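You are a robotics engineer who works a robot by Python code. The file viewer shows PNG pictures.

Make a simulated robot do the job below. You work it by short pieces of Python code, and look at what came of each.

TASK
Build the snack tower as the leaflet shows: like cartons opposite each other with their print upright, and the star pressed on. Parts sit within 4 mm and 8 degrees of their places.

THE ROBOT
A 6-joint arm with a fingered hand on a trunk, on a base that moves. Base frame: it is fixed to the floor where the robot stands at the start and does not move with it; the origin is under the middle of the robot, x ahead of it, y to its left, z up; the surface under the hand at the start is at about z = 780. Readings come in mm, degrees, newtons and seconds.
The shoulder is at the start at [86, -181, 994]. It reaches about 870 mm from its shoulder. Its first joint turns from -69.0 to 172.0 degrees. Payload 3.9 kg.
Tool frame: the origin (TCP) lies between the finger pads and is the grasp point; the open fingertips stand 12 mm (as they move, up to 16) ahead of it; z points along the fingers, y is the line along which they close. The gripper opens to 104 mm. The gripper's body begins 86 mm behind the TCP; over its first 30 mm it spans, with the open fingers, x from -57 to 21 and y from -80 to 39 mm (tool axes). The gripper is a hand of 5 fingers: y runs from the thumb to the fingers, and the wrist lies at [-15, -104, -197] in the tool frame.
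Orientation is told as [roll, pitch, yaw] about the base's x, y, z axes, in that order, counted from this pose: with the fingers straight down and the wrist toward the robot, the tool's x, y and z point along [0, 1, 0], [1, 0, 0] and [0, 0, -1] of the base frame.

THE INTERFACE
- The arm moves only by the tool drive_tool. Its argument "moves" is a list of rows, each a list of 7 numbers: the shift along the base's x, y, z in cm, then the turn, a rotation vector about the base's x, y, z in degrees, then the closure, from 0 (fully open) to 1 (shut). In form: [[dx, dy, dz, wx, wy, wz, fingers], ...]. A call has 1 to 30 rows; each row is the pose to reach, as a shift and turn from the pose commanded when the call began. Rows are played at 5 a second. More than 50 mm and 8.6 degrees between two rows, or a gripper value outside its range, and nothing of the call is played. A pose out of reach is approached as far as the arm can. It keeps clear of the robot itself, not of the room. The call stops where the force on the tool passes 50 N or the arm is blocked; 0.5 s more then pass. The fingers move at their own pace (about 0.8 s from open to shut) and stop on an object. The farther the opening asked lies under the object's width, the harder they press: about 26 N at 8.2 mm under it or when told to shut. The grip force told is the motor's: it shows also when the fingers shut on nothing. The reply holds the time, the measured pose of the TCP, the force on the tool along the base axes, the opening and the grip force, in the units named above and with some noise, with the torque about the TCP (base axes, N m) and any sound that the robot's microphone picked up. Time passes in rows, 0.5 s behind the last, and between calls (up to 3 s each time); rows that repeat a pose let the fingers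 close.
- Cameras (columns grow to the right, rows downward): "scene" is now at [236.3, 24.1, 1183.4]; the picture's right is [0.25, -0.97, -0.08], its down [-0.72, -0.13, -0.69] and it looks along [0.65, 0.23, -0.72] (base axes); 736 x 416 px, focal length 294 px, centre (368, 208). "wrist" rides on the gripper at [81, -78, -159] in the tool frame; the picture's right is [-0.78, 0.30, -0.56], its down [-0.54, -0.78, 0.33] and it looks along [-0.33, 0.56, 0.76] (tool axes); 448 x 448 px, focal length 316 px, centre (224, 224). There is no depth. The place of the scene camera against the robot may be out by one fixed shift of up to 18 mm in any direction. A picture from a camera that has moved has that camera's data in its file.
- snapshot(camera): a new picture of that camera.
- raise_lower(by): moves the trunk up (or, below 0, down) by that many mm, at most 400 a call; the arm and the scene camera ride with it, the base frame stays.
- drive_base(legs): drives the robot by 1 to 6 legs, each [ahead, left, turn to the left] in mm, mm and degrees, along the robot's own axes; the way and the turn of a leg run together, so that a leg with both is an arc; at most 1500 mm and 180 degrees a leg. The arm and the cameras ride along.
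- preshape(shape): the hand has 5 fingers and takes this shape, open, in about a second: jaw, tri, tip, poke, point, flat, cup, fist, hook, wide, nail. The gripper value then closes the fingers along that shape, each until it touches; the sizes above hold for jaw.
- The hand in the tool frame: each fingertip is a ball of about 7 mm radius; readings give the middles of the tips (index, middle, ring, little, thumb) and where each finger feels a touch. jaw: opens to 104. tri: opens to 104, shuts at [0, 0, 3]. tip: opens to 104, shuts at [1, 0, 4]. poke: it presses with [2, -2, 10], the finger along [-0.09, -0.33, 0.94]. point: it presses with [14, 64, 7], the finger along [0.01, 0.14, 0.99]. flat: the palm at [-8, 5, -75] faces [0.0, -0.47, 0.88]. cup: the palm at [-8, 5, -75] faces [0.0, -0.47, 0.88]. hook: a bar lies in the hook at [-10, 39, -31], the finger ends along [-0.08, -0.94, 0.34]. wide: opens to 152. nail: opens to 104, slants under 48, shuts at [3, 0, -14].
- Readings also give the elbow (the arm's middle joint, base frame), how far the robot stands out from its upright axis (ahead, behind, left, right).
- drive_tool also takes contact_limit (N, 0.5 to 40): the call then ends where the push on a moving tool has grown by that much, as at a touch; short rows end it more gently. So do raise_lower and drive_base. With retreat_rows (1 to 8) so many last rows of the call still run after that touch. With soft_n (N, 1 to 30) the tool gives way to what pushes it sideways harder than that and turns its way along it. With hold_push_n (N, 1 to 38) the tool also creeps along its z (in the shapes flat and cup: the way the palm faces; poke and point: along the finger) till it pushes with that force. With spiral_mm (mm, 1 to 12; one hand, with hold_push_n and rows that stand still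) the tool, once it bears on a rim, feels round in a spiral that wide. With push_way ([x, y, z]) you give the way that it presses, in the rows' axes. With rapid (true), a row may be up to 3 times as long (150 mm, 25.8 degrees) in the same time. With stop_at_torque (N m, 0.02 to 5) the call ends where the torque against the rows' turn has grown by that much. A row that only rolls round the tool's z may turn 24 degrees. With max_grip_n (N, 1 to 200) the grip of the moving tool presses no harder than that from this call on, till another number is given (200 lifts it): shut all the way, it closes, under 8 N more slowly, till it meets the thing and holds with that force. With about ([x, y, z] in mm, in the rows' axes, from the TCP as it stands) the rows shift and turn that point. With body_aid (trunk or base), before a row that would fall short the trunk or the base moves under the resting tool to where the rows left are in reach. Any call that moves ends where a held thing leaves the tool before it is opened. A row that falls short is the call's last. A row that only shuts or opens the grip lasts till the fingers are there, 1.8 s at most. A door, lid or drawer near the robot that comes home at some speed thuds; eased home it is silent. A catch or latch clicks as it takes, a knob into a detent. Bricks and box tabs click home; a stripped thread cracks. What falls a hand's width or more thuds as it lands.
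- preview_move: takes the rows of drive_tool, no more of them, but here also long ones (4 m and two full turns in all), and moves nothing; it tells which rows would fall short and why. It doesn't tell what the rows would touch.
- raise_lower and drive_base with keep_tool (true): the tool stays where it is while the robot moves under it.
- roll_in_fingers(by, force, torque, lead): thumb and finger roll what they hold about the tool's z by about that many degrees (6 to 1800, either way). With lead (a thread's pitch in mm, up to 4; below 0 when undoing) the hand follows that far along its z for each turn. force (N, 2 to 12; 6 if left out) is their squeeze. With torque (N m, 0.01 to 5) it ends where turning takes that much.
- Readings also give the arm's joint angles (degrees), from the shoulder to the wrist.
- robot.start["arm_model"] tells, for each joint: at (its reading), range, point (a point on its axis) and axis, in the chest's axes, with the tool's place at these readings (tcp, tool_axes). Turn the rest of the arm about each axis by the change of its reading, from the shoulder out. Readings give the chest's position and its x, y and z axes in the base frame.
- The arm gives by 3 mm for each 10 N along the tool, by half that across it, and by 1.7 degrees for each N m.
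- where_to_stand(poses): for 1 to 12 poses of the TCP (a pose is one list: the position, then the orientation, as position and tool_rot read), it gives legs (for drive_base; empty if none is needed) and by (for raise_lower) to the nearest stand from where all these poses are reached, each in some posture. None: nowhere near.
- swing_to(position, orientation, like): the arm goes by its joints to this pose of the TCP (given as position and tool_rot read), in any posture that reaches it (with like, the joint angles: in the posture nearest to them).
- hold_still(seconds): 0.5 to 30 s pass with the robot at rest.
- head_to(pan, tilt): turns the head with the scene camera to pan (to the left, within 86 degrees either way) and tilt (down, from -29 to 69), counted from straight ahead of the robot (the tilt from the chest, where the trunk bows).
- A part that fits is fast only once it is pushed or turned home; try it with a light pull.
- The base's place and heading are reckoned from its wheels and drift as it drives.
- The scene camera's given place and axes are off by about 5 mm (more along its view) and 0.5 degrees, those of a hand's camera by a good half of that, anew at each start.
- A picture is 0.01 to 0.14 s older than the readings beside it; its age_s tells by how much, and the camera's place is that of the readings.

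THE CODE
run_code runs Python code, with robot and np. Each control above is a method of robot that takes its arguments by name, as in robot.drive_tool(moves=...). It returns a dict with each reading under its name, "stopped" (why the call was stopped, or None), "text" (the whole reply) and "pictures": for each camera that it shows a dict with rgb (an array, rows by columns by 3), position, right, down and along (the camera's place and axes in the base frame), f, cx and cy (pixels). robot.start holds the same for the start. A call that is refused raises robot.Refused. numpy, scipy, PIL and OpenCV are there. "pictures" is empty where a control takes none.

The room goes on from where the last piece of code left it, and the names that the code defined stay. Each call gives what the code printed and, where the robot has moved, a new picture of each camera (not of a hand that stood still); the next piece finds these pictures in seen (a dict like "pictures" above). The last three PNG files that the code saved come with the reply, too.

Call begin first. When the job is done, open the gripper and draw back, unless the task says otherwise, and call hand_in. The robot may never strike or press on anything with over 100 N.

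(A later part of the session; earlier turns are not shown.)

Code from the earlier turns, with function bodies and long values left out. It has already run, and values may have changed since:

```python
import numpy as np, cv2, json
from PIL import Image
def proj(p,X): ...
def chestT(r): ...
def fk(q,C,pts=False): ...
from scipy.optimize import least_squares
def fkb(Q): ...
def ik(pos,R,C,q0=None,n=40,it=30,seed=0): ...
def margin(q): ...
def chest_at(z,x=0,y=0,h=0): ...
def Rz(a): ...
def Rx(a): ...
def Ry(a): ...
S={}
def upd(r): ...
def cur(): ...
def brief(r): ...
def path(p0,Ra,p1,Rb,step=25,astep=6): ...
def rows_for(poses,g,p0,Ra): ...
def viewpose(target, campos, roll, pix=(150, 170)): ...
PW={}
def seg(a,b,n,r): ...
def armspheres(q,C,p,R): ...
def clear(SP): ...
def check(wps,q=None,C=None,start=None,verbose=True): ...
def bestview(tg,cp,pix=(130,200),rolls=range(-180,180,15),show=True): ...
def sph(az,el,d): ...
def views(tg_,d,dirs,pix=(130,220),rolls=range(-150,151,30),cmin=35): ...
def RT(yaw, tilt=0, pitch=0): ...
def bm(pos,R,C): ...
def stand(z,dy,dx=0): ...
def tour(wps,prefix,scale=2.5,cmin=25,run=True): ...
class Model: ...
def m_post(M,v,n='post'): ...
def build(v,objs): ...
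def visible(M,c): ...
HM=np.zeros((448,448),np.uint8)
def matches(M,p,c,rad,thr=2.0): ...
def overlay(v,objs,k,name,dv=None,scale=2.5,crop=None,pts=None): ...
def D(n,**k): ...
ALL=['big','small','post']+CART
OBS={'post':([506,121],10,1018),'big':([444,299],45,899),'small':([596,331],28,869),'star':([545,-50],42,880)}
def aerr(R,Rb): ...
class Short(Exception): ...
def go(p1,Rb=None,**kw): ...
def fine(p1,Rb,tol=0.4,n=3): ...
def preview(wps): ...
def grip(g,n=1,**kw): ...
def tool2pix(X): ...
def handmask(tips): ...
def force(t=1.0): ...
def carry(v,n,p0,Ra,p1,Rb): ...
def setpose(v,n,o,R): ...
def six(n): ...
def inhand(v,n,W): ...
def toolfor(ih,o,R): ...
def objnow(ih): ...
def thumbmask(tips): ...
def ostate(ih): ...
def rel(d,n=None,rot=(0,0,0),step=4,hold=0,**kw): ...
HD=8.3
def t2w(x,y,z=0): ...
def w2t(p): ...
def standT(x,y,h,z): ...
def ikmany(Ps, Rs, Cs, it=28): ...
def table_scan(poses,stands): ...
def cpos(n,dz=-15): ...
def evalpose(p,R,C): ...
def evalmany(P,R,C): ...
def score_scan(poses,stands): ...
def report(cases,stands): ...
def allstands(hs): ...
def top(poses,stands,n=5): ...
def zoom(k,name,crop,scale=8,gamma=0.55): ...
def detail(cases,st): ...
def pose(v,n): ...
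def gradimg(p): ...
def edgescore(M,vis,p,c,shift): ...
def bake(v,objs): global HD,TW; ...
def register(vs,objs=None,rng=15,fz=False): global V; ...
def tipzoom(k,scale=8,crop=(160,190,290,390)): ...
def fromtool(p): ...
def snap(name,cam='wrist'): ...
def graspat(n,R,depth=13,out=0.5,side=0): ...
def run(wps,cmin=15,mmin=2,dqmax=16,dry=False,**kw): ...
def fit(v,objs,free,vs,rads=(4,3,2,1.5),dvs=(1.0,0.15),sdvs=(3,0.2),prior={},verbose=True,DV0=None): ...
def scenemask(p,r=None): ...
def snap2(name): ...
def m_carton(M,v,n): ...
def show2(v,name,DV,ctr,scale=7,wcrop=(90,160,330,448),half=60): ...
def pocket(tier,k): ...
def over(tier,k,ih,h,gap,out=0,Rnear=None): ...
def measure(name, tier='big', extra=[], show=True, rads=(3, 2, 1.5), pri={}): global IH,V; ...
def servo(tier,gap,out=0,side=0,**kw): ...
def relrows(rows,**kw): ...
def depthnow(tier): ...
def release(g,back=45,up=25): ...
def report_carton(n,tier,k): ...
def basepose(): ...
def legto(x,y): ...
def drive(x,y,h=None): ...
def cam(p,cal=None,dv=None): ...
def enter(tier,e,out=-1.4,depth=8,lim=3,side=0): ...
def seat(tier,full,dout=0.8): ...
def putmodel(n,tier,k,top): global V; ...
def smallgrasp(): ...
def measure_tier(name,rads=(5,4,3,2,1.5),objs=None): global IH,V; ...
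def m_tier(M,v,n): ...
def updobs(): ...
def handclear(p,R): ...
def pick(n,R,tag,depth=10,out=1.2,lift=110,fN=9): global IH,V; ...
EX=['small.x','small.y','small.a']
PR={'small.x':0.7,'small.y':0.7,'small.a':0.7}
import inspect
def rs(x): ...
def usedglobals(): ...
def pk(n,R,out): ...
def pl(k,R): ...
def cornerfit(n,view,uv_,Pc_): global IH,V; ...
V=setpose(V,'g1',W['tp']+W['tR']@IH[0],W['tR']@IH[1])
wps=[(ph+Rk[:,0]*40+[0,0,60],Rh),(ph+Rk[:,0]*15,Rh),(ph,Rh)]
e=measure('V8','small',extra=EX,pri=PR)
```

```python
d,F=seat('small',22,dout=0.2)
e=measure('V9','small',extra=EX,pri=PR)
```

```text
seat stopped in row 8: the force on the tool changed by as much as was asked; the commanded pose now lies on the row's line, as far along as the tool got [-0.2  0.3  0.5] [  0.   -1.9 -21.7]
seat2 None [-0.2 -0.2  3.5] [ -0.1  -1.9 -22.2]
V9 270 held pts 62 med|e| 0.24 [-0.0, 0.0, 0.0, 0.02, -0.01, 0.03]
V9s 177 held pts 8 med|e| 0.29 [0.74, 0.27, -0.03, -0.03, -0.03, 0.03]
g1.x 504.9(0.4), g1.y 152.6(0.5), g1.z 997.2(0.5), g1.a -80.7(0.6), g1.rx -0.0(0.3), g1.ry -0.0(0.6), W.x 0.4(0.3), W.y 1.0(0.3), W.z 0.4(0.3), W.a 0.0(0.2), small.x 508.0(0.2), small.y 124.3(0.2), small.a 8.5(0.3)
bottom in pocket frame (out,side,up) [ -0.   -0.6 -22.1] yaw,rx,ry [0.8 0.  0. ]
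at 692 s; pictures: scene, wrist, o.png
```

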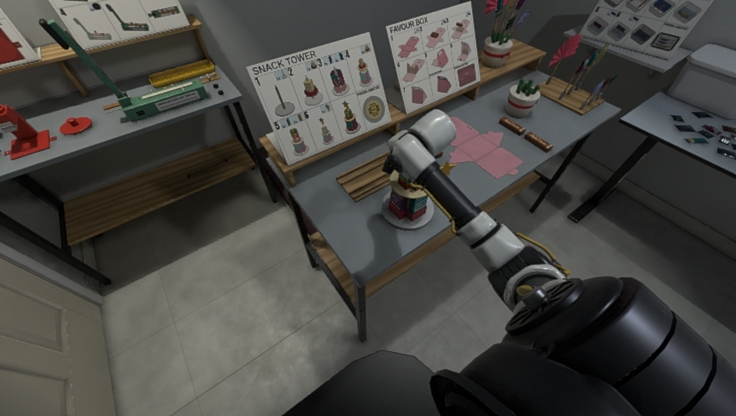

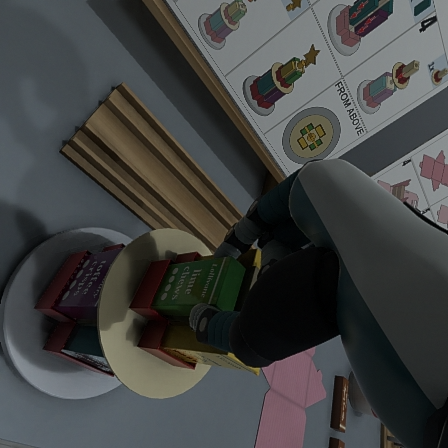

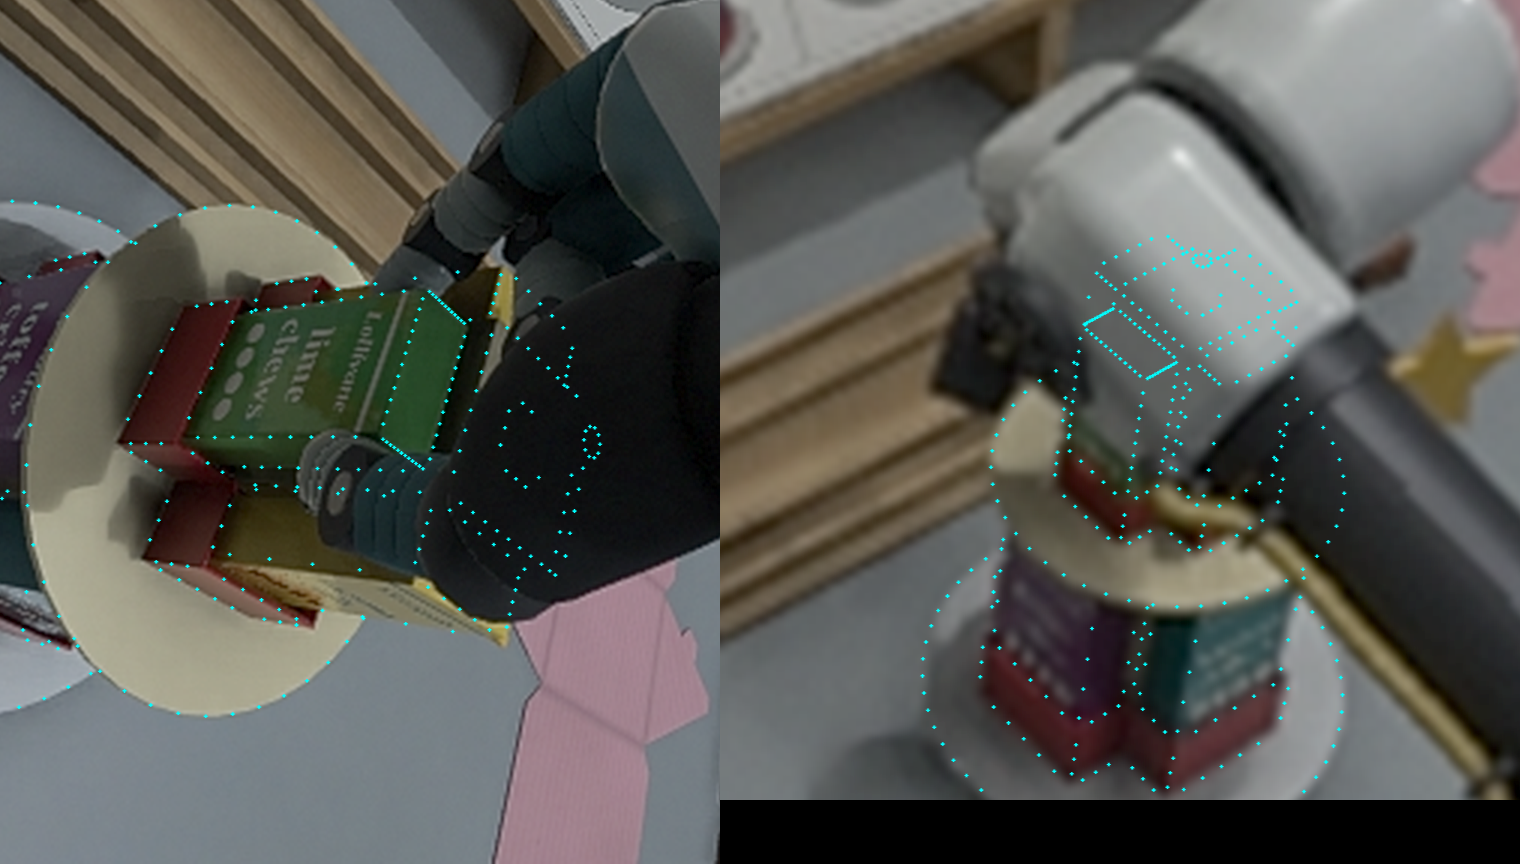

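```python
release(0.57,back=40,up=15)
putmodel('g1','small',1,55.3)
W,sc=snap2('V10');DV=register(['V10'],rng=3)
v,_,DV=fit(V,ALL,six('g1'),['V10','V10s'],rads=(3,2,1.5),dvs=(0.3,0.05),prior={'g1.rx':1,'g1.ry':1,'g1.z':3});V=v
report_carton('g1','small',1)
show2(V,'V10',DV,pocket('small',1)[0]+[0,0,30],half=50,scale=8)
```

```text
grip None gap 43.5 gf 0.1 F [0.3, -0.2, -0.6] tips [[-0.4, 28.4, 3.7], [-8.1, -3.0, -48.3], [-25.4, -7.2, -56.2], [-35.7, -8.2, -62.0], [-0.5, -29.6, 3.0]] []
go: None p [ 502.6  167.9 1040.2] err [-0.8 -1.  -0.4] rot [-16.6   0.2   7.9] aerr [0. 0. 0.] F [-0.1, 0.9, 0.1] gap 43.5 0.0 q [ 13.  39.   0. 108.  22. -82.   3.]
coarse (np.float64(2047.495824054277), np.float64(-1.5), np.float64(1.5))
V10 292 held pts 0 med|e| 0.26 [0.5, -0.11, -0.42, 0.02, -0.03, 0.03]
W.x -0.4(0.8), W.y 0.6(0.8), W.a -0.0(0.2)
V10 292 held pts 0 med|e| 0.26 [0.34, -0.12, -0.25, 0.01, -0.0, 0.01]
V10s 258 held pts 0 med|e| 0.30 [0.66, 0.99, 0.29, -0.04, -0.03, 0.05]
g1.x 504.1(0.6), g1.y 152.8(0.9), g1.z 997.2(1.2), g1.a 98.9(1.1), g1.rx -0.2(0.5), g1.ry -0.2(0.8)
g1 top (out,side,up from rim) [-0.2 -0.1 55.2] yaw,rx,ry [ 0.3 -0.2 -0.2]
at 697 s; pictures: scene, wrist, o.png
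```

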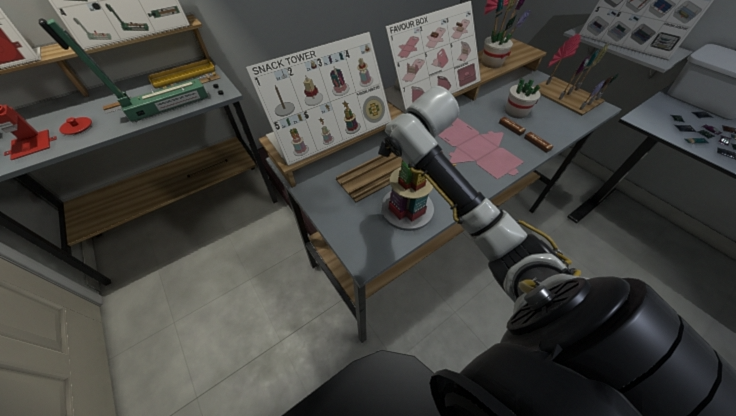

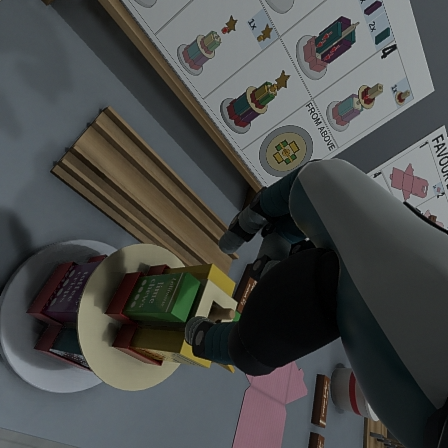

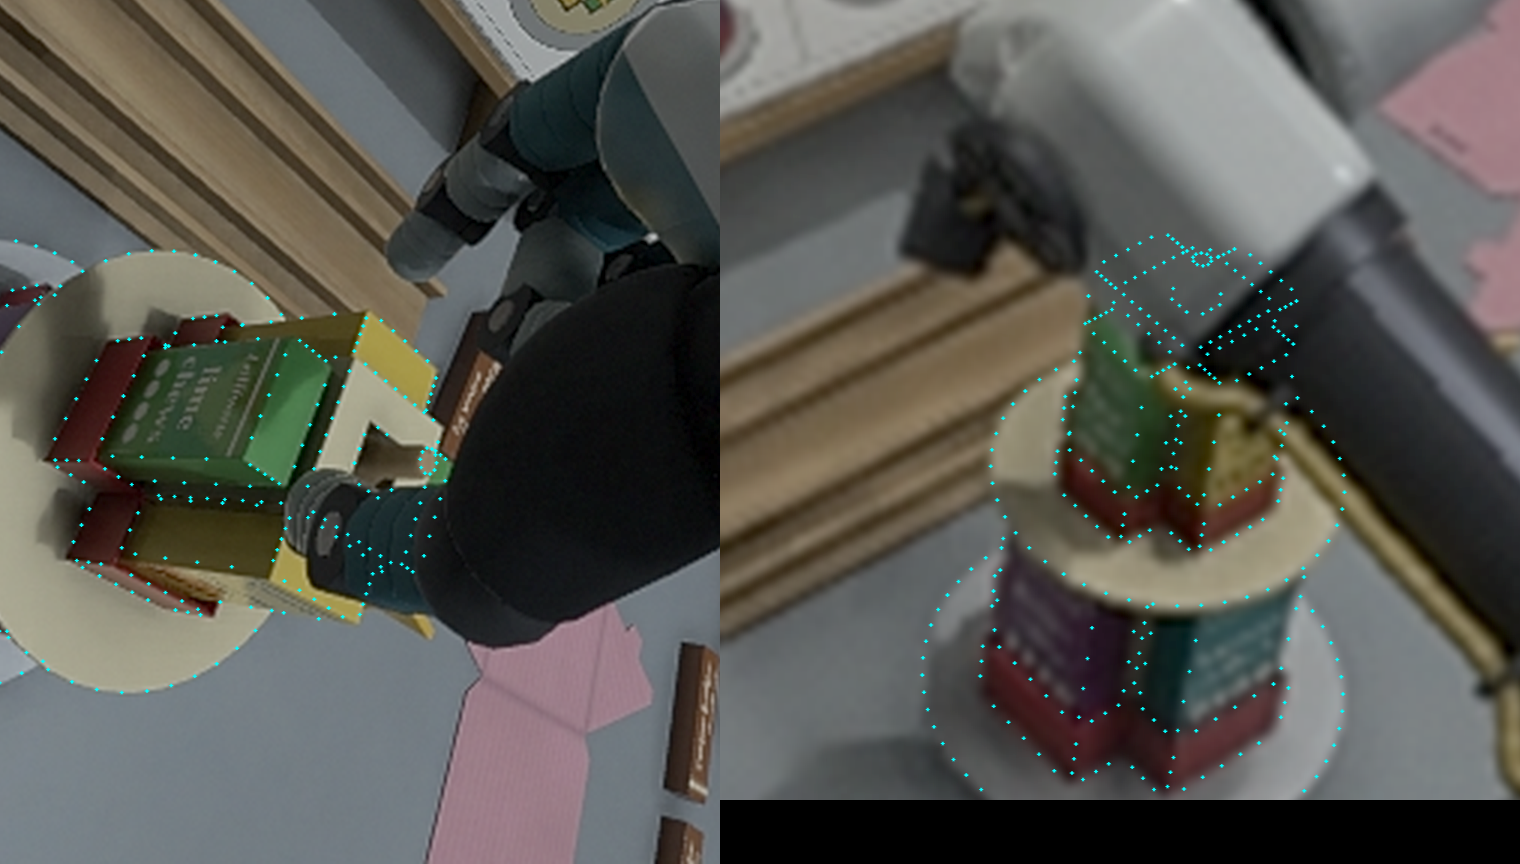

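```python
run([(t2w(0,45,1090),RT(3,-8)),(t2w(0,0,1105),RT(10,10))])
W,sc=snap2('X0')
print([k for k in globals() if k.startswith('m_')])
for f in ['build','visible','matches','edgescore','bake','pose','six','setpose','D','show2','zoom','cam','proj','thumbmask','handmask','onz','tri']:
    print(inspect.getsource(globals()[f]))
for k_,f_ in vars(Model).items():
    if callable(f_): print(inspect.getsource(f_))
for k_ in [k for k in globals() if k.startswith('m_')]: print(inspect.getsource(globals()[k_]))
print(ALL)
```

```text
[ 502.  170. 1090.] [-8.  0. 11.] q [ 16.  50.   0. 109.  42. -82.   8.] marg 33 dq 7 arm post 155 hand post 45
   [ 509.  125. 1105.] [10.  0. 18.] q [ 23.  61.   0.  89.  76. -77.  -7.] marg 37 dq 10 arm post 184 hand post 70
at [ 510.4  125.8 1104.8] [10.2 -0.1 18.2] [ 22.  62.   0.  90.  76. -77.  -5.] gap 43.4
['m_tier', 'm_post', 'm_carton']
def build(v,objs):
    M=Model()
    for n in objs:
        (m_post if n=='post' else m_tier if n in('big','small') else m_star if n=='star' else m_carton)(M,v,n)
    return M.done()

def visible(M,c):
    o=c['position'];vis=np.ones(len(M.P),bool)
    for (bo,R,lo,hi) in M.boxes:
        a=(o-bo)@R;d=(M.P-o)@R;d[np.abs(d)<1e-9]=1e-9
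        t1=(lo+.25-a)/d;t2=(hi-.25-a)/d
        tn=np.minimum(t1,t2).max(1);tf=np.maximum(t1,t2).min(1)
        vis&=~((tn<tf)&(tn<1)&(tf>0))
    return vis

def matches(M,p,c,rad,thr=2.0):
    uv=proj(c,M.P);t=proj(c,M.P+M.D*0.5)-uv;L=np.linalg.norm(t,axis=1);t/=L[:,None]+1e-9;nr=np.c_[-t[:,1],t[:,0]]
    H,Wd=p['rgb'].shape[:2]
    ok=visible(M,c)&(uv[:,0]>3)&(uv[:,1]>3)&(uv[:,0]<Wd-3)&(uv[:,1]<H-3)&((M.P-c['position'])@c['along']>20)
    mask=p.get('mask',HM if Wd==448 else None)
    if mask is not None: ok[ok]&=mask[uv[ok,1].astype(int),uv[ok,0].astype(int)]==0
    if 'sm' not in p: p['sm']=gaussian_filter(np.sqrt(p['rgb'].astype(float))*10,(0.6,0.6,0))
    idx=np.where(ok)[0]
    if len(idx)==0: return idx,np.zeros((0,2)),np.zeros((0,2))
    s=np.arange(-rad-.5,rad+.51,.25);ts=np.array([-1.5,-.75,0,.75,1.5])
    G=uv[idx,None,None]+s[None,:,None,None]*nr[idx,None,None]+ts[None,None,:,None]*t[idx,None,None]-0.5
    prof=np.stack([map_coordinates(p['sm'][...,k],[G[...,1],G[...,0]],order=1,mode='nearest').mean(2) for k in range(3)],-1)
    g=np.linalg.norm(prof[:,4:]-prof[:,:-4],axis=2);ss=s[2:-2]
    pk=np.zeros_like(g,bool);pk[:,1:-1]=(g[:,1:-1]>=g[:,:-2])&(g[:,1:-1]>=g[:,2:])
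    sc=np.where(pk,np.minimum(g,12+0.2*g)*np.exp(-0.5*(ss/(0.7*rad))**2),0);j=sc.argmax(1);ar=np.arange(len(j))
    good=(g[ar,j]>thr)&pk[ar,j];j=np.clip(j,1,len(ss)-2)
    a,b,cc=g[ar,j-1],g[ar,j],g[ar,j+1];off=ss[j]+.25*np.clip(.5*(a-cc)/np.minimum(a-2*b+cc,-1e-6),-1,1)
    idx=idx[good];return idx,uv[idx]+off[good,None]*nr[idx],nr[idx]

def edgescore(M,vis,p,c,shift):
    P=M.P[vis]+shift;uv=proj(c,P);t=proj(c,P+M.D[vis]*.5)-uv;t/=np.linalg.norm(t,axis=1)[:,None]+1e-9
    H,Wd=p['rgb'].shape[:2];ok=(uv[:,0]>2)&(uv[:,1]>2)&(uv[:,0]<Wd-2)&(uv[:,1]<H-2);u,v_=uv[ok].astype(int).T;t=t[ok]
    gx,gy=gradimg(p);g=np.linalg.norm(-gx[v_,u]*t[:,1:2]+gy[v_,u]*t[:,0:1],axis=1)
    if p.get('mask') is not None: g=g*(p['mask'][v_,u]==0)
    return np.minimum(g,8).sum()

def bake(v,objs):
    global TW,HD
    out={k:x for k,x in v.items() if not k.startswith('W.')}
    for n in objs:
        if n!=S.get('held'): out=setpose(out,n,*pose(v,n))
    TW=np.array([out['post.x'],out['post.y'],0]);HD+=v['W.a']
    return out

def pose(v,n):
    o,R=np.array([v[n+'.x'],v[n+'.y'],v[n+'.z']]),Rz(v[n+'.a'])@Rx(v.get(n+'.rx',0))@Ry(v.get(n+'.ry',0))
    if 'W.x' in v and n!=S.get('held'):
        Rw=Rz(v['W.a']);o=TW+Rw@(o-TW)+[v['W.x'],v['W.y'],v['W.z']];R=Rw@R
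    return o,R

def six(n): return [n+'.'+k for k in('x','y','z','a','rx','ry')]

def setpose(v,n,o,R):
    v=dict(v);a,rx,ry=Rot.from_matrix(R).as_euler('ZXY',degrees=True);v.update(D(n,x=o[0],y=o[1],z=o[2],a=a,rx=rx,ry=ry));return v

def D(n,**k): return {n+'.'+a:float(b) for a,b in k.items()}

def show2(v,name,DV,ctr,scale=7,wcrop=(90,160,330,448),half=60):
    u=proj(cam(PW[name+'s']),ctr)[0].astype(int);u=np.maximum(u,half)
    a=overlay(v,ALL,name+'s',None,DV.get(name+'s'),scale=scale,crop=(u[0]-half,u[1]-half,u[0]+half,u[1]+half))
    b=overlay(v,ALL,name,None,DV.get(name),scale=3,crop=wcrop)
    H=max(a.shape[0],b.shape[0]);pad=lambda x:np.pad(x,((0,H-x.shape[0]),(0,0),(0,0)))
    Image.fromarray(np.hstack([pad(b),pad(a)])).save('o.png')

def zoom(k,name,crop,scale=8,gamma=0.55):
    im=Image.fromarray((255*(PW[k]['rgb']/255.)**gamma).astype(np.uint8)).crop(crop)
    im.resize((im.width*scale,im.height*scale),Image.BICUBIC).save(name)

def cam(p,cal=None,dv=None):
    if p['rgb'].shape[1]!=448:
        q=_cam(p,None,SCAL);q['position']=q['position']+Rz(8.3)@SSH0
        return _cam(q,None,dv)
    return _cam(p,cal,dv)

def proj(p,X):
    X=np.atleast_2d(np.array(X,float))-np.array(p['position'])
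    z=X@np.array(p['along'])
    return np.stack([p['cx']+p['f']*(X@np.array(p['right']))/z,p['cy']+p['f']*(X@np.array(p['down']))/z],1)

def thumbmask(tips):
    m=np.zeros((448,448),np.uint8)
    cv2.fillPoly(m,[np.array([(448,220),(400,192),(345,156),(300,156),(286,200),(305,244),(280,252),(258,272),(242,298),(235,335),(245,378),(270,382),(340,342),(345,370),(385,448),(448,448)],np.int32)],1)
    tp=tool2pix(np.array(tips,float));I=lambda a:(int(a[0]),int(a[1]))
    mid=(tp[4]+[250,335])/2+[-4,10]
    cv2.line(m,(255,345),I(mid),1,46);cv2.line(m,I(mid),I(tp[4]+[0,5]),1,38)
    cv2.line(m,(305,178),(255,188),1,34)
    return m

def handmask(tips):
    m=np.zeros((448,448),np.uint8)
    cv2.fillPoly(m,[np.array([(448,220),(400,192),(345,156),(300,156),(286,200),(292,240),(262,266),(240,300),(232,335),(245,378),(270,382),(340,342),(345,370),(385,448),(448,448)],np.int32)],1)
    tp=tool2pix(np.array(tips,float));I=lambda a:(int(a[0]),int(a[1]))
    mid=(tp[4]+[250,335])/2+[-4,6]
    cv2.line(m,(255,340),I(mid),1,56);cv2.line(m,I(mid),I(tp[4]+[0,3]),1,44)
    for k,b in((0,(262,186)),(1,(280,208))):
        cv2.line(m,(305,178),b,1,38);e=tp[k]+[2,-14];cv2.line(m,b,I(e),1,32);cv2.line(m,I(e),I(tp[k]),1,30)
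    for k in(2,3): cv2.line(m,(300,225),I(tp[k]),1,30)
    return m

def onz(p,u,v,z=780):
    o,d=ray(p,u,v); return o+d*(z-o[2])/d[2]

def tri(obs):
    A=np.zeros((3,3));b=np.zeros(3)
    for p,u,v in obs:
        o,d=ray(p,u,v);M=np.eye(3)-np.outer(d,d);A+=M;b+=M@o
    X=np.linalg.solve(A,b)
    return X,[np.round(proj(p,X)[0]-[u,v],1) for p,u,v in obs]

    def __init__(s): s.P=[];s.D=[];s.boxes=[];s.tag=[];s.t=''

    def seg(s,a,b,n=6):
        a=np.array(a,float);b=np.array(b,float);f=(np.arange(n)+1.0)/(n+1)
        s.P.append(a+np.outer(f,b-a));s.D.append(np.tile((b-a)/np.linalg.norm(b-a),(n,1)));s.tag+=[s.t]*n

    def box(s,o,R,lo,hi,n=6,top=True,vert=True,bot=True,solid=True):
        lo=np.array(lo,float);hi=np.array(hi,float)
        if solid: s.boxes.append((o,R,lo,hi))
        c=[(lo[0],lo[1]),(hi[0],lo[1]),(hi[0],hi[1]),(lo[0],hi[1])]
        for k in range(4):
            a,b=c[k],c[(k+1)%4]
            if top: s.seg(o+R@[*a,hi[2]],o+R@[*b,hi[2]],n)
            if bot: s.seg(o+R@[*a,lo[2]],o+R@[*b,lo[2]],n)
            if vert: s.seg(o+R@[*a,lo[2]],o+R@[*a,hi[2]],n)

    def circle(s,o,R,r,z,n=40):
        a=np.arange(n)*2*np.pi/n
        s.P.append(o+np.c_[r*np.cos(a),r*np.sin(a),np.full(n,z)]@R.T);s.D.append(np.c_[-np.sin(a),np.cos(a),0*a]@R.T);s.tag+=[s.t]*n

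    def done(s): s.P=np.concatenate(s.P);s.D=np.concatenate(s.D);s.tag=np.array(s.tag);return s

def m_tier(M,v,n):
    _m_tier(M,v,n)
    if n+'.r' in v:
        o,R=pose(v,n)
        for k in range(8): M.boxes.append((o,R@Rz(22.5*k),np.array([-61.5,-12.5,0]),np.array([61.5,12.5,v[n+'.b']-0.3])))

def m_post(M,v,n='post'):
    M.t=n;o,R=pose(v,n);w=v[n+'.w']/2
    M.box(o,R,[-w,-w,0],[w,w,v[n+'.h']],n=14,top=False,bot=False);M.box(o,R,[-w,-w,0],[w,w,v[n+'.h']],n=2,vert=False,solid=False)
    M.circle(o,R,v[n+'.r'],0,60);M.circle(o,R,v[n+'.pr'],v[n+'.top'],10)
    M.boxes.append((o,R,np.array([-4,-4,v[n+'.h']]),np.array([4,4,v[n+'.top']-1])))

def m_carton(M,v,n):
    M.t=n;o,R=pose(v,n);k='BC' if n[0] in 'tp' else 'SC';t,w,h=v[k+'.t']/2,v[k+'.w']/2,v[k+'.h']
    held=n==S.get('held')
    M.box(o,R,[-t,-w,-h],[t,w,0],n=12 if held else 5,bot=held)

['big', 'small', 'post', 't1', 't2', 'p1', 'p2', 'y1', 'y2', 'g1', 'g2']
at 699 s; pictures: scene, wrist
```

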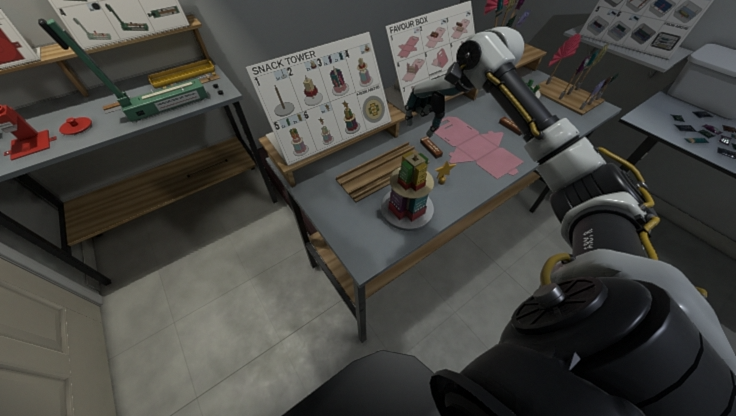

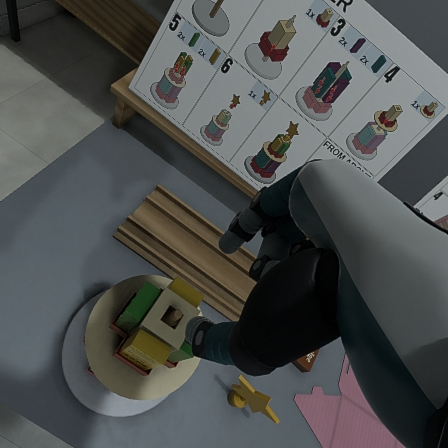

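```python
def tile(items,name,gamma=0.6,H=600):
    ims=[]
    for k_,cr in items:
        im=Image.fromarray((255*(PW[k_]['rgb']/255.)**gamma).astype(np.uint8)).crop(cr);s_=H/im.height
        ims.append(np.array(im.resize((int(im.width*s_),H),Image.BICUBIC)))
    Image.fromarray(np.hstack(ims)).save(name)
tile([('U1c',(0,225,80,315)),('V1',(0,140,70,225)),('X0',(215,365,295,435))],'a.png')
tile([('V1',(180,0,280,160)),('U7',(215,5,365,150))],'b.png',H=800)
sp=t2w(14,-175,835)
good=[]
for k_,p in PW.items():
    if p['rgb'].shape[1]==448:
        u=proj(cam(p),sp)[0];dd=np.linalg.norm(sp-p['position'])
        if (sp-p['position'])@p['along']>0 and 20<u[0]<428 and 20<u[1]<428 and HM[int(u[1]),int(u[0])]==0: good.append((round(dd),k_,u.round().tolist()))
print(sorted(good)[:25])
```

```text
[(330, 'P3', [314.0, 361.0]), (332, 'P2', [314.0, 356.0]), (356, 'I4', [210.0, 150.0]), (373, 'I3', [209.0, 167.0]), (379, 'I2', [206.0, 171.0]), (381, 'I1', [207.0, 173.0]), (390, 'Q7', [333.0, 379.0]), (393, 'I0', [204.0, 181.0]), (404, 'I5', [190.0, 183.0]), (411, 'S9', [178.0, 185.0]), (418, 'S3a', [366.0, 152.0]), (418, 'S3b', [366.0, 152.0]), (423, 'S8', [173.0, 192.0]), (432, 'S7', [172.0, 194.0]), (442, 'S6', [169.0, 200.0]), (445, 'Q8', [289.0, 380.0]), (453, 'Q6', [297.0, 381.0]), (454, 'S10', [162.0, 203.0]), (468, 'A0', [111.0, 313.0]), (469, 'A0t', [112.0, 313.0]), (483, 'V1', [29.0, 182.0]), (487, 'V0', [101.0, 386.0]), (494, 'Q5', [282.0, 386.0]), (500, 'X0', [248.0, 404.0]), (508, 'S5', [177.0, 167.0])]
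at 699 s; pictures: a.png, b.png
```

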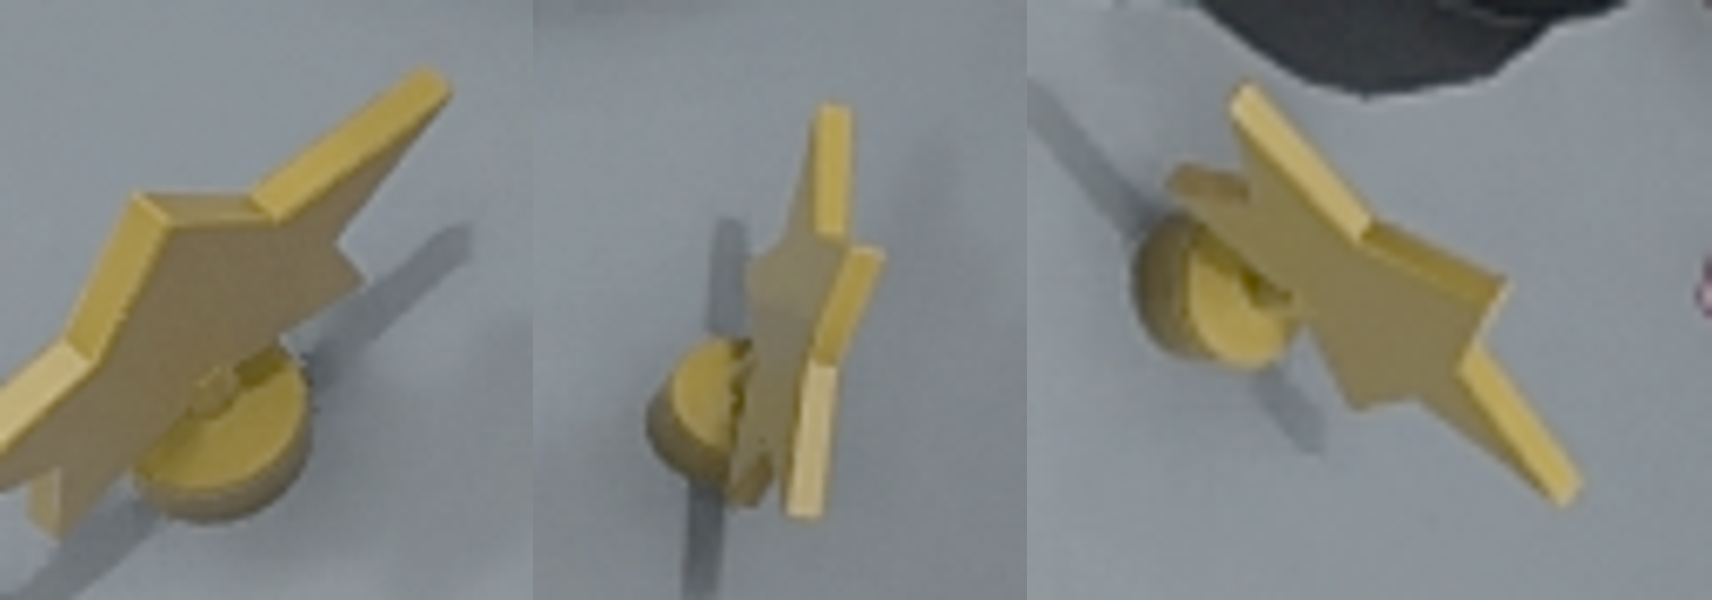

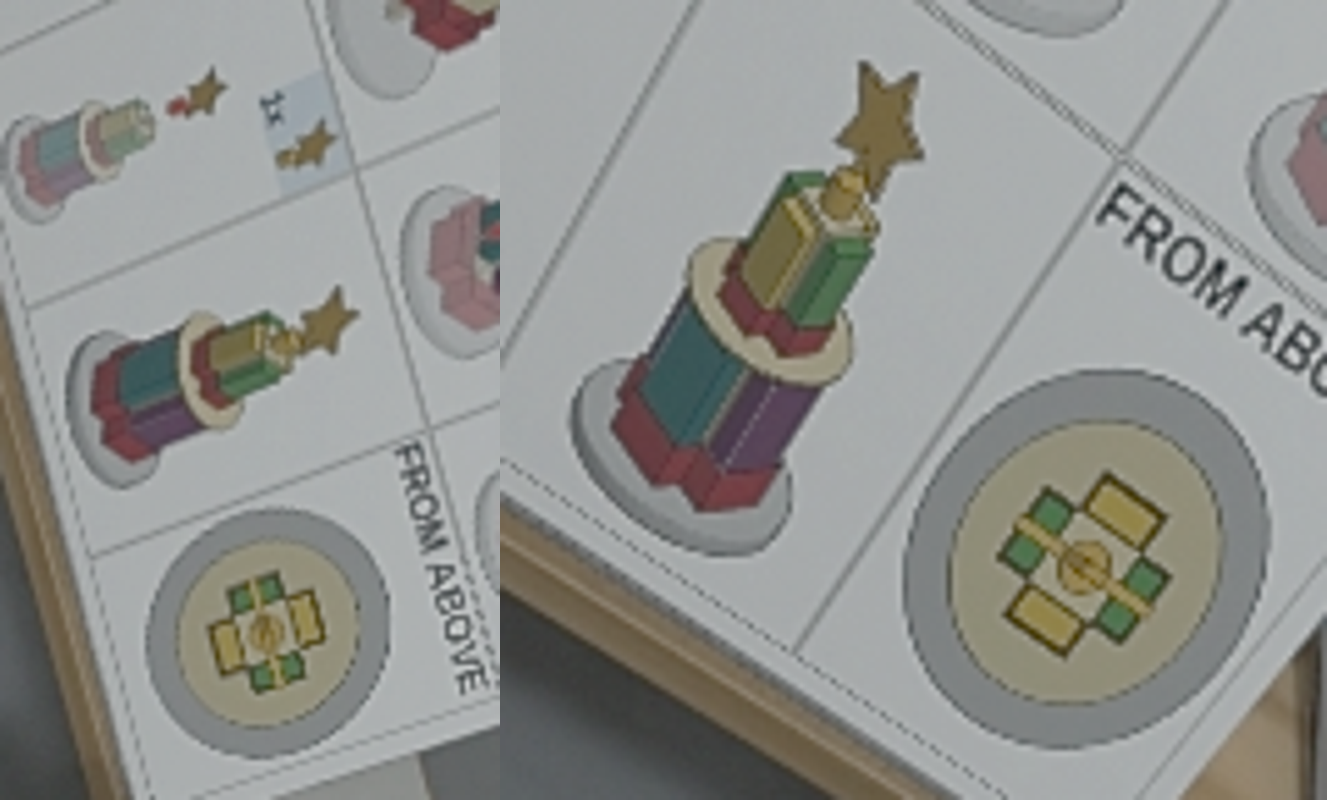

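```python
from matplotlib.path import Path as MPath
```

```text
Traceback (most recent call last):
  File "code143", line 1, in <module>
    from matplotlib.path import Path as MPath
ModuleNotFoundError: No module named 'matplotlib'
at 699 s; pictures: none, as the robot has not moved
```

```python
def starpoly(v):
    a=np.radians(np.arange(10)*36.);r=np.where(np.arange(10)%2==0,v['ST.R'],v['ST.ri'])
    return np.c_[r*np.sin(a),v['ST.zc']+r*np.cos(a)]
def m_star(M,v,n='star'):
    M.t=n;o,R=pose(v,n);P=starpoly(v);t=v['ST.t']/2
    for k in range(10):
        a,b=P[k],P[(k+1)%10]
        for s in(-t,t): M.seg(o+R@[s,*a],o+R@[s,*b],5)
        if k%2==0: M.seg(o+R@[-t,*a],o+R@[t,*a],2)
    M.circle(o,R,v['ST.r'],0,36);M.circle(o,R,v['ST.r'],v['ST.h'],36)
    M.star=(o,R,dict(R=v['ST.R'],ri=v['ST.ri'],zc=v['ST.zc'],t=t,r=v['ST.r'],h=v['ST.h']))
def instar(X,g,m=0.35):
    y,z=X[...,1],X[...,2]-g['zc'];r=np.hypot(y,z);a=np.abs((np.arctan2(y,z)+np.pi/5)%(2*np.pi/5)-np.pi/5)
    px,py=r*np.cos(a),r*np.sin(a);A=np.array([g['R'],0]);B=g['ri']*np.array([np.cos(np.pi/5),np.sin(np.pi/5)]);d=B-A;nn=np.array([d[1],-d[0]]);nn/=np.linalg.norm(nn)
    pl=((px-A[0])*nn[0]+py*nn[1]<-m)&(np.abs(X[...,0])<g['t']-m)
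    cy=(np.hypot(X[...,0],X[...,1])<g['r']-m*0.5)&(X[...,2]>m)&(X[...,2]<g['h']-m)
    return pl|cy
if '_visible' not in globals(): _visible=visible
def visible(M,c):
    vis=_visible(M,c)
    if hasattr(M,'star'):
        o,R,g=M.star;L=(M.P-o)@R;a=(c['position']-o)@R;d=a-L;d/=np.linalg.norm(d,axis=1)[:,None]
        ctr=np.array([0,0,45.]);s0=((ctr-L)*d).sum(1);near=np.linalg.norm(L+d*s0[:,None]-ctr,axis=1)<62
        idx=np.where(near&vis)[0];s=np.maximum(s0[idx]-62,0)[:,None]+np.arange(0.5,124,0.75)[None]
        vis[idx[instar(L[idx,None]+d[idx,None]*s[...,None],g).any(1)]]=False
    return vis
DV=register(['X0'],rng=4)
V.update({'ST.r':12.,'ST.h':24.,'ST.zc':62.,'ST.R':40.,'ST.ri':17.,'ST.t':6.})
V.update(D('star',x=sp[0],y=sp[1],z=781,a=HD-30,rx=0,ry=0))
s3=600/70;s2=600/85;s1=600/90
obs=[('X0',(1228-1027)/s3+215,100/s3+365,-1,2),('X0',(1487-1027)/s3+215,308/s3+365,-1,0),('X0',(1565-1027)/s3+215,507/s3+365,-1,8),('X0',(1357-1027)/s3+215,410/s3+365,-1,6),('X0',(1166-1027)/s3+215,185/s3+365,-1,4),
     ('V1',(819-533)/s2,103/s2+140,-1,2),('V1',(851-533)/s2,105/s2+140,1,2),('V1',(853-533)/s2,246/s2+140,-1,0),('V1',(886-533)/s2,252/s2+140,1,0),('V1',(787-533)/s2,517/s2+140,-1,8),('V1',(822-533)/s2,518/s2+140,1,8),
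     ('U1c',453/s1,92/s1+225,1,2),('U1c',427/s1,67/s1+225,-1,2),('U1c',170/s1,229/s1+225,1,0),('U1c',138/s1,192/s1+225,-1,0),('U1c',364/s1,280/s1+225,1,4),('U1c',62/s1,540/s1+225,1,6)]
fr=['star.x','star.y','star.a','ST.zc','ST.R','ST.t']
def rs_(x):
    v=dict(V);v.update(zip(fr,x));o,R=pose(v,'star');P=starpoly(v)
    return np.concatenate([proj(cam(PW[k]),o+R@[s*v['ST.t']/2,*P[i]])[0]-[u,w] for k,u,w,s,i in obs])
so=least_squares(rs_,[V[k] for k in fr]);print(dict(zip(fr,so.x.round(1))),so.fun.round(1))
v=dict(V);v.update(zip(fr,so.x))
v,_,DV=fit(v,['star'],fr+['ST.r','ST.h','ST.ri'],['X0','V1','U1c','V0','I4','S9'],rads=(4,3,2,1.5),dvs=(2,0.15))
def stiles(v,vs,DV,name,half=45,scale=5):
    o,R=pose(v,'star');ims=[]
    for k in vs:
        u=np.clip(proj(cam(PW[k]),o+R@[0,0,45])[0].astype(int),half,np.array(PW[k]['rgb'].shape[1::-1])-half)
        ims.append(overlay(v,['star'],k,None,DV.get(k),scale=scale,crop=(u[0]-half,u[1]-half,u[0]+half,u[1]+half)))
    while len(ims)>3 and len(ims)%3: ims.append(0*ims[0])
    Image.fromarray(np.vstack([np.hstack(ims[i:i+3]) for i in range(0,len(ims),3)])).save(name)
stiles(v,['X0','V1','U1c','V0','I4','S9'],DV,'a.png');print(w2t(pose(v,'star')[0]),v['star.a']-HD)
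```

```text
coarse (np.float64(1997.0331893273703), np.float64(0.5), np.float64(-1.0))
X0 279 held pts 0 med|e| 0.23 [0.05, -0.06, -0.11, -0.01, 0.03, -0.02]
W.x 0.1(0.8), W.y -1.5(0.8), W.a -0.0(0.2)
{'star.x': np.float64(558.4), 'star.y': np.float64(-48.9), 'star.a': np.float64(-6.6), 'ST.zc': np.float64(54.9), 'ST.R': np.float64(42.0), 'ST.t': np.float64(4.7)} [-1.3  0.4 -0.3 -0.1 -0.8 -0.3 -1.3  0.1 -1.5 -0.1  0.7 -2.5  0.1 -1.8
  0.8 -2.   0.3 -2.   1.2 -2.4  0.5 -2.  -0.4  1.  -0.5  1.3 -1.2  0.6
 -1.2  2.  -0.3  1.4 -1.6  1.5]
X0 122 held pts 0 med|e| 0.12 [1.69, 1.03, -1.62, -0.06, 0.06, -0.0]
V1 113 held pts 0 med|e| 0.18 [0.34, -2.38, 0.62, 0.15, 0.02, 0.09]
U1c 107 held pts 0 med|e| 0.20 [-2.87, -0.22, -1.04, 0.01, -0.06, 0.1]
V0 123 held pts 0 med|e| 0.17 [-0.33, -0.92, 0.11, -0.0, -0.07, -0.02]
I4 118 held pts 0 med|e| 0.16 [-1.77, -2.43, 0.1, 0.09, -0.05, -0.04]
S9 118 held pts 0 med|e| 0.15 [-0.93, 1.13, -0.31, -0.04, -0.04, -0.05]
star.x 556.7(0.9), star.y -50.5(1.0), star.a -7.0(0.2), ST.zc 61.7(0.4), ST.R 41.0(0.2), ST.t 5.2(0.1), ST.r 11.5(0.1), ST.h 21.9(0.4), ST.ri 20.4(0.2)
[  21.5 -179.4  781. ] -15.403841360840117
at 699 s; pictures: a.png
```

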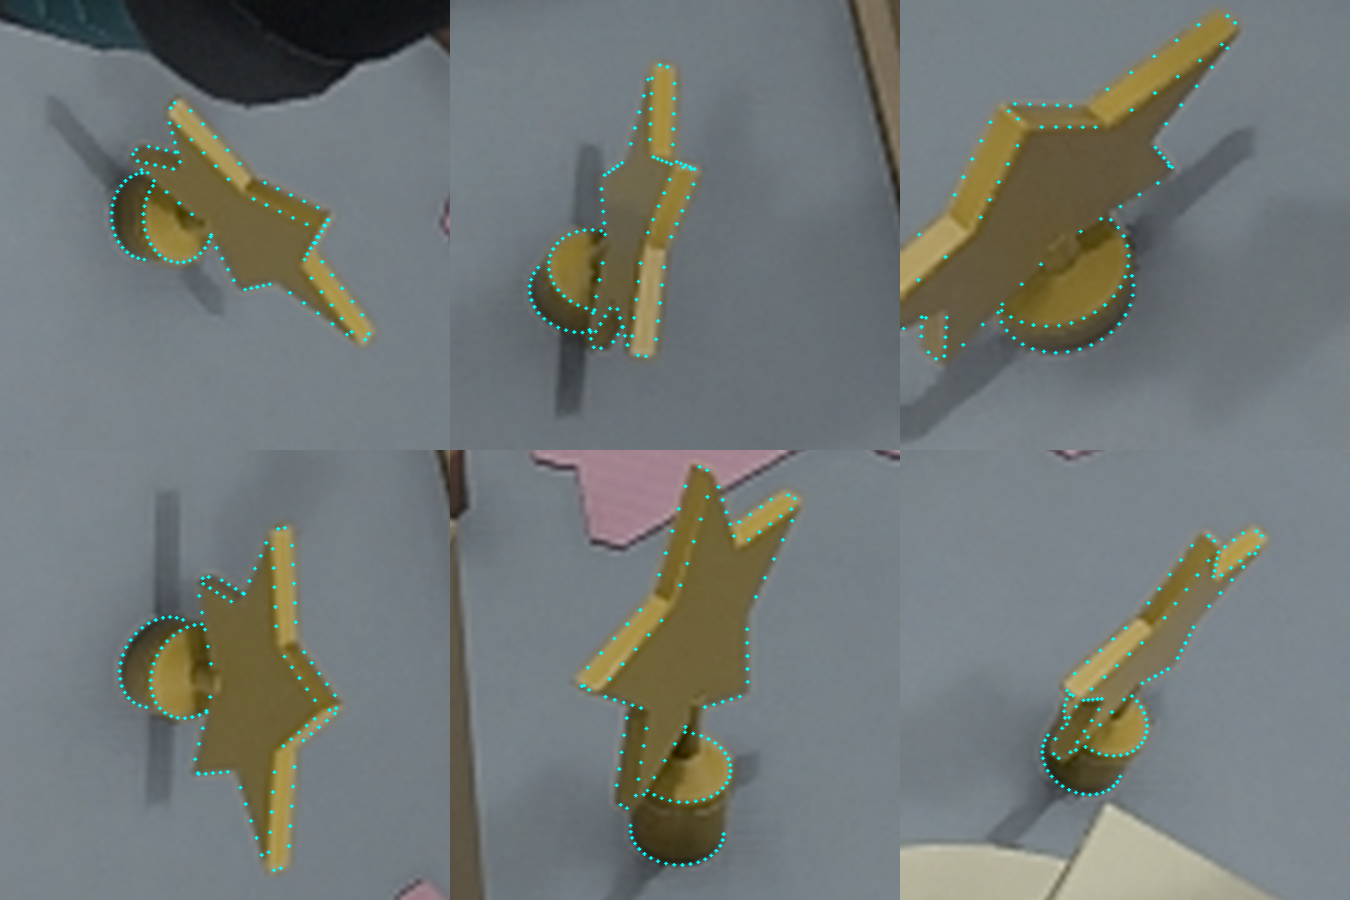

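```python
V=v;o_,R_=pose(V,'star');ya=V['star.a']-HD
for tilt in (0,8,15):
    Rp=RT(ya,tilt);Rq=RT(0,tilt)
    cs={'pick':[(o_+[0,0,60],Rp),(o_+[0,0,130],Rp)],'mid':[(t2w(10,-120,1080),Rq)],'place':[(t2w(0,0,1062),Rq),(t2w(0,0,1100),Rq),(t2w(0,0,1130),Rq)]}
    print('tilt',tilt)
    for st in [(-478,505,0),(-480,430,0),(-490,380,0),(-490,320,0),(-500,260,0),(-520,380,0)]:
        print(st,{k:int(score_scan(p,[st])[0][-1]) for k,p in cs.items()})
print(V['post.pr'],V['post.top'],V['post.z'],V['post.h'],{k:round(V[k],1) for k in V if k.startswith('small')})
```

```text
tilt 0
(-478, 505, 0) {'pick': -99, 'mid': 41, 'place': 42}
(-480, 430, 0) {'pick': -1, 'mid': 43, 'place': 32}
(-490, 380, 0) {'pick': 30, 'mid': 40, 'place': 20}
(-490, 320, 0) {'pick': 36, 'mid': 34, 'place': 9}
(-500, 260, 0) {'pick': 29, 'mid': 25, 'place': 3}
(-520, 380, 0) {'pick': 11, 'mid': 35, 'place': 17}
tilt 8
(-478, 505, 0) {'pick': -99, 'mid': 37, 'place': 44}
(-480, 430, 0) {'pick': -99, 'mid': 42, 'place': 35}
(-490, 380, 0) {'pick': 22, 'mid': 41, 'place': 28}
(-490, 320, 0) {'pick': 39, 'mid': 38, 'place': 16}
(-500, 260, 0) {'pick': 33, 'mid': 30, 'place': 7}
(-520, 380, 0) {'pick': -99, 'mid': 36, 'place': 23}
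tilt 15
(-478, 505, 0) {'pick': -99, 'mid': 22, 'place': 44}
(-480, 430, 0) {'pick': -99, 'mid': 40, 'place': 38}
(-490, 380, 0) {'pick': -99, 'mid': 42, 'place': 33}
(-490, 320, 0) {'pick': 39, 'mid': 42, 'place': 24}
(-500, 260, 0) {'pick': 36, 'mid': 35, 'place': 12}
(-520, 380, 0) {'pick': -99, 'mid': 36, 'place': 28}
3.044140106824503 221.0759441541748 797.3735278865763 199.31166390289928 {'small.x': 508.1, 'small.y': 124.4, 'small.z': 915.2, 'small.a': 8.5, 'small.w': np.float64(38.0), 'small.h': np.float64(87.8), 'small.d': np.float64(18.7), 'small.ph': np.float64(26.8), 'small.pw': np.float64(36.7), 'small.hole': np.float64(14.9), 'small.r': np.float64(63.5), 'small.b': np.float64(3.4), 'small.rx': 0.0, 'small.ry': 0.0}
at 699 s; pictures: none, as the robot has not moved
```

```python
drive(-482,335)
print(w2t(cur()[0]))
r=upd(robot.preshape(shape='tri'));S['g']=0.0
print(r['fingertips'],r['finger_gap'])
r=grip(0.72,4)
W,sc=snap2('X1')
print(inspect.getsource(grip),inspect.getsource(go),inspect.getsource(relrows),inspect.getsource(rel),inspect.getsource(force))
```

```text
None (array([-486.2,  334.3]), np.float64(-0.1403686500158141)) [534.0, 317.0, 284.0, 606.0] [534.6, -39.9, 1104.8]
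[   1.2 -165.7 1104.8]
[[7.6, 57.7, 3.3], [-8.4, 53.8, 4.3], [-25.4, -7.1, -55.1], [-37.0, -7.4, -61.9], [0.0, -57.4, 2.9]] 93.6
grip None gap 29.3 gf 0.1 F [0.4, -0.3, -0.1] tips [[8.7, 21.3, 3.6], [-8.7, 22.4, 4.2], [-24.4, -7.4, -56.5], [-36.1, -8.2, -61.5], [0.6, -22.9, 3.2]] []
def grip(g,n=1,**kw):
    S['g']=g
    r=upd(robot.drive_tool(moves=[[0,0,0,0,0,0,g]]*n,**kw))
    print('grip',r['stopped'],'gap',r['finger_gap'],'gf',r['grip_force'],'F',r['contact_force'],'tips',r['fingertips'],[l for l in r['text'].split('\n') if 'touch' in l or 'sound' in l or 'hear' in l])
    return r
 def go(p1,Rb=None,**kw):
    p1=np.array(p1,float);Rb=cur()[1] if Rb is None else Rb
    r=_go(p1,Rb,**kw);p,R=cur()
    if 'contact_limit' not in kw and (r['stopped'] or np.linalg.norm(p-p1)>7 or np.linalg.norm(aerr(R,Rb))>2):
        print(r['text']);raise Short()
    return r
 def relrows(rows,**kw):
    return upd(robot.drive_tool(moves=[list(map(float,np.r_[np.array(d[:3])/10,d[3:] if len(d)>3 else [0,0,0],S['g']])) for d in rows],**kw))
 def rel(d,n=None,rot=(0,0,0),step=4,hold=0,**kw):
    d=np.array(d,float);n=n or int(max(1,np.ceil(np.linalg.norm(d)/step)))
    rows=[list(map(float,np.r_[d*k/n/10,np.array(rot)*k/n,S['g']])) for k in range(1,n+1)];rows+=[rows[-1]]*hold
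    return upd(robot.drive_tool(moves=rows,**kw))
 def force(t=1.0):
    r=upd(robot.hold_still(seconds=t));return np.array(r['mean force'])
at 706 s; pictures: scene, wrist
```

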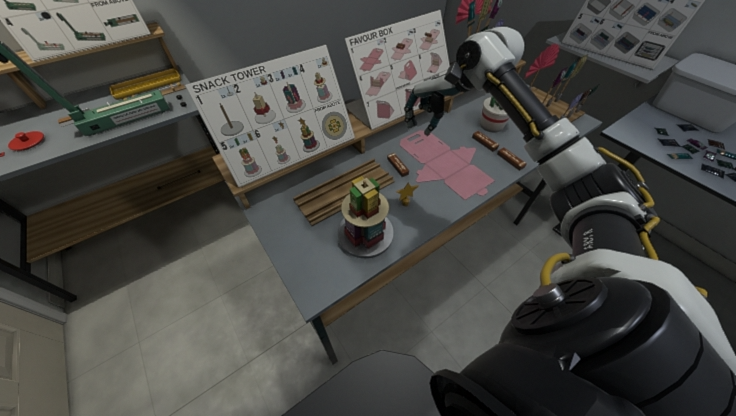

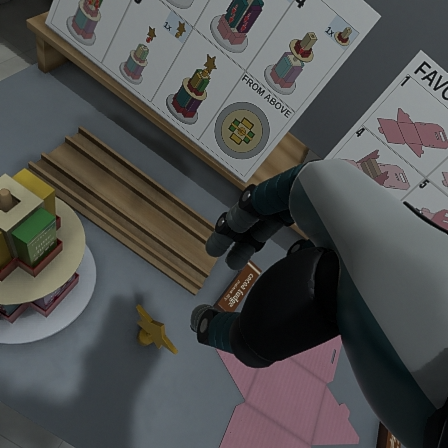

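```python
def updobs():
    OBS['post']=([V['post.x'],V['post.y']],10,1018);OBS['big']=([V['big.x'],V['big.y']],64,918);OBS['small']=([V['small.x'],V['small.y']],39,1002)
    OBS['star']=([-5000,-5000],1,0)
ALL=ALL+['star'] if 'star' not in ALL else ALL
TOWER=[n for n in ALL if n!='star']
DV=register(['X1'],objs=TOWER,rng=10)
v,_,DV=fit(V,ALL,['star.x','star.y','star.a'],['X1','X1s'],rads=(4,3,2,1.5),dvs=(0.5,0.1));V=v
o_,R_=pose(V,'star');ya=V['star.a']-HD;print(w2t(o_),ya)
Rp=RT(ya,8)
def stargrasp(R,dz=-2):
    o,Rs=pose(V,'star');return o+Rs@[0,0,V['ST.zc']+dz]-R@[0,-0.5,3.6]
pg=stargrasp(Rp)
wps=[(pg+[0,0,150],Rp),(pg+[0,0,75],Rp)]
run(wps+[(pg,Rp)],dry=True,cmin=5)
run(wps)
W,sc=snap2('X2')
v,_,DV=fit(V,ALL,['star.x','star.y','star.a'],['X2','X2s'],rads=(4,3,2,1.5),dvs=(0.5,0.1))
overlay(v,ALL,'X2','w.png',DV['X2'],scale=2.2);
```

```text
coarse (np.float64(1459.8147530502495), np.float64(0.5), np.float64(-2.5))
X1 194 held pts 0 med|e| 0.24 [-0.07, 0.07, 0.14, -0.03, 0.11, -0.08]
W.x 0.3(0.8), W.y -4.0(0.9), W.a -0.1(0.2)
X1 313 held pts 0 med|e| 0.24 [0.0, 0.1, 0.06, -0.02, 0.11, -0.08]
X1s 463 held pts 0 med|e| 0.28 [1.55, 0.12, 3.3, -0.03, 0.1, 0.11]
star.x 557.5(0.3), star.y -50.8(0.2), star.a -7.3(0.4)
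[  23.  -175.9  781. ] -15.599615719563966
   [558. -51. 994.] [ 8.  0. -7.] q [ 16.  47.   0.  86.  45. -66.  15.] marg 41 dq 7 arm small 160 hand big 118
   [558. -51. 919.] [ 8.  0. -7.] q [ 16.  40.   0.  76.  41. -58.   8.] marg 52 dq 4 arm small 120 hand small 79
   [558. -51. 844.] [ 8.  0. -7.] q [ 19.  34.   0.  61.  41. -48.  -1.] marg 57 dq 6 arm big 101 hand small 38
   [558. -51. 994.] [ 8.  0. -7.] q [ 16.  47.   0.  86.  45. -66.  15.] marg 41 dq 7 arm small 160 hand big 118
   [558. -51. 919.] [ 8.  0. -7.] q [ 16.  40.   0.  76.  41. -58.   8.] marg 52 dq 4 arm small 120 hand small 79
at [558.3 -50.  918.7] [ 8.  -0.1 -7.3] [ 15.  41.   0.  77.  41. -58.   9.] gap 29.3
X2 108 held pts 0 med|e| 0.22 [0.89, 0.58, 0.38, -0.05, 0.16, -0.1]
X2s 472 held pts 0 med|e| 0.27 [1.95, 0.26, 3.24, -0.02, 0.06, 0.09]
star.x 557.9(0.3), star.y -50.4(0.3), star.a -7.0(0.4)
at 710 s; pictures: scene, wrist, w.png
```

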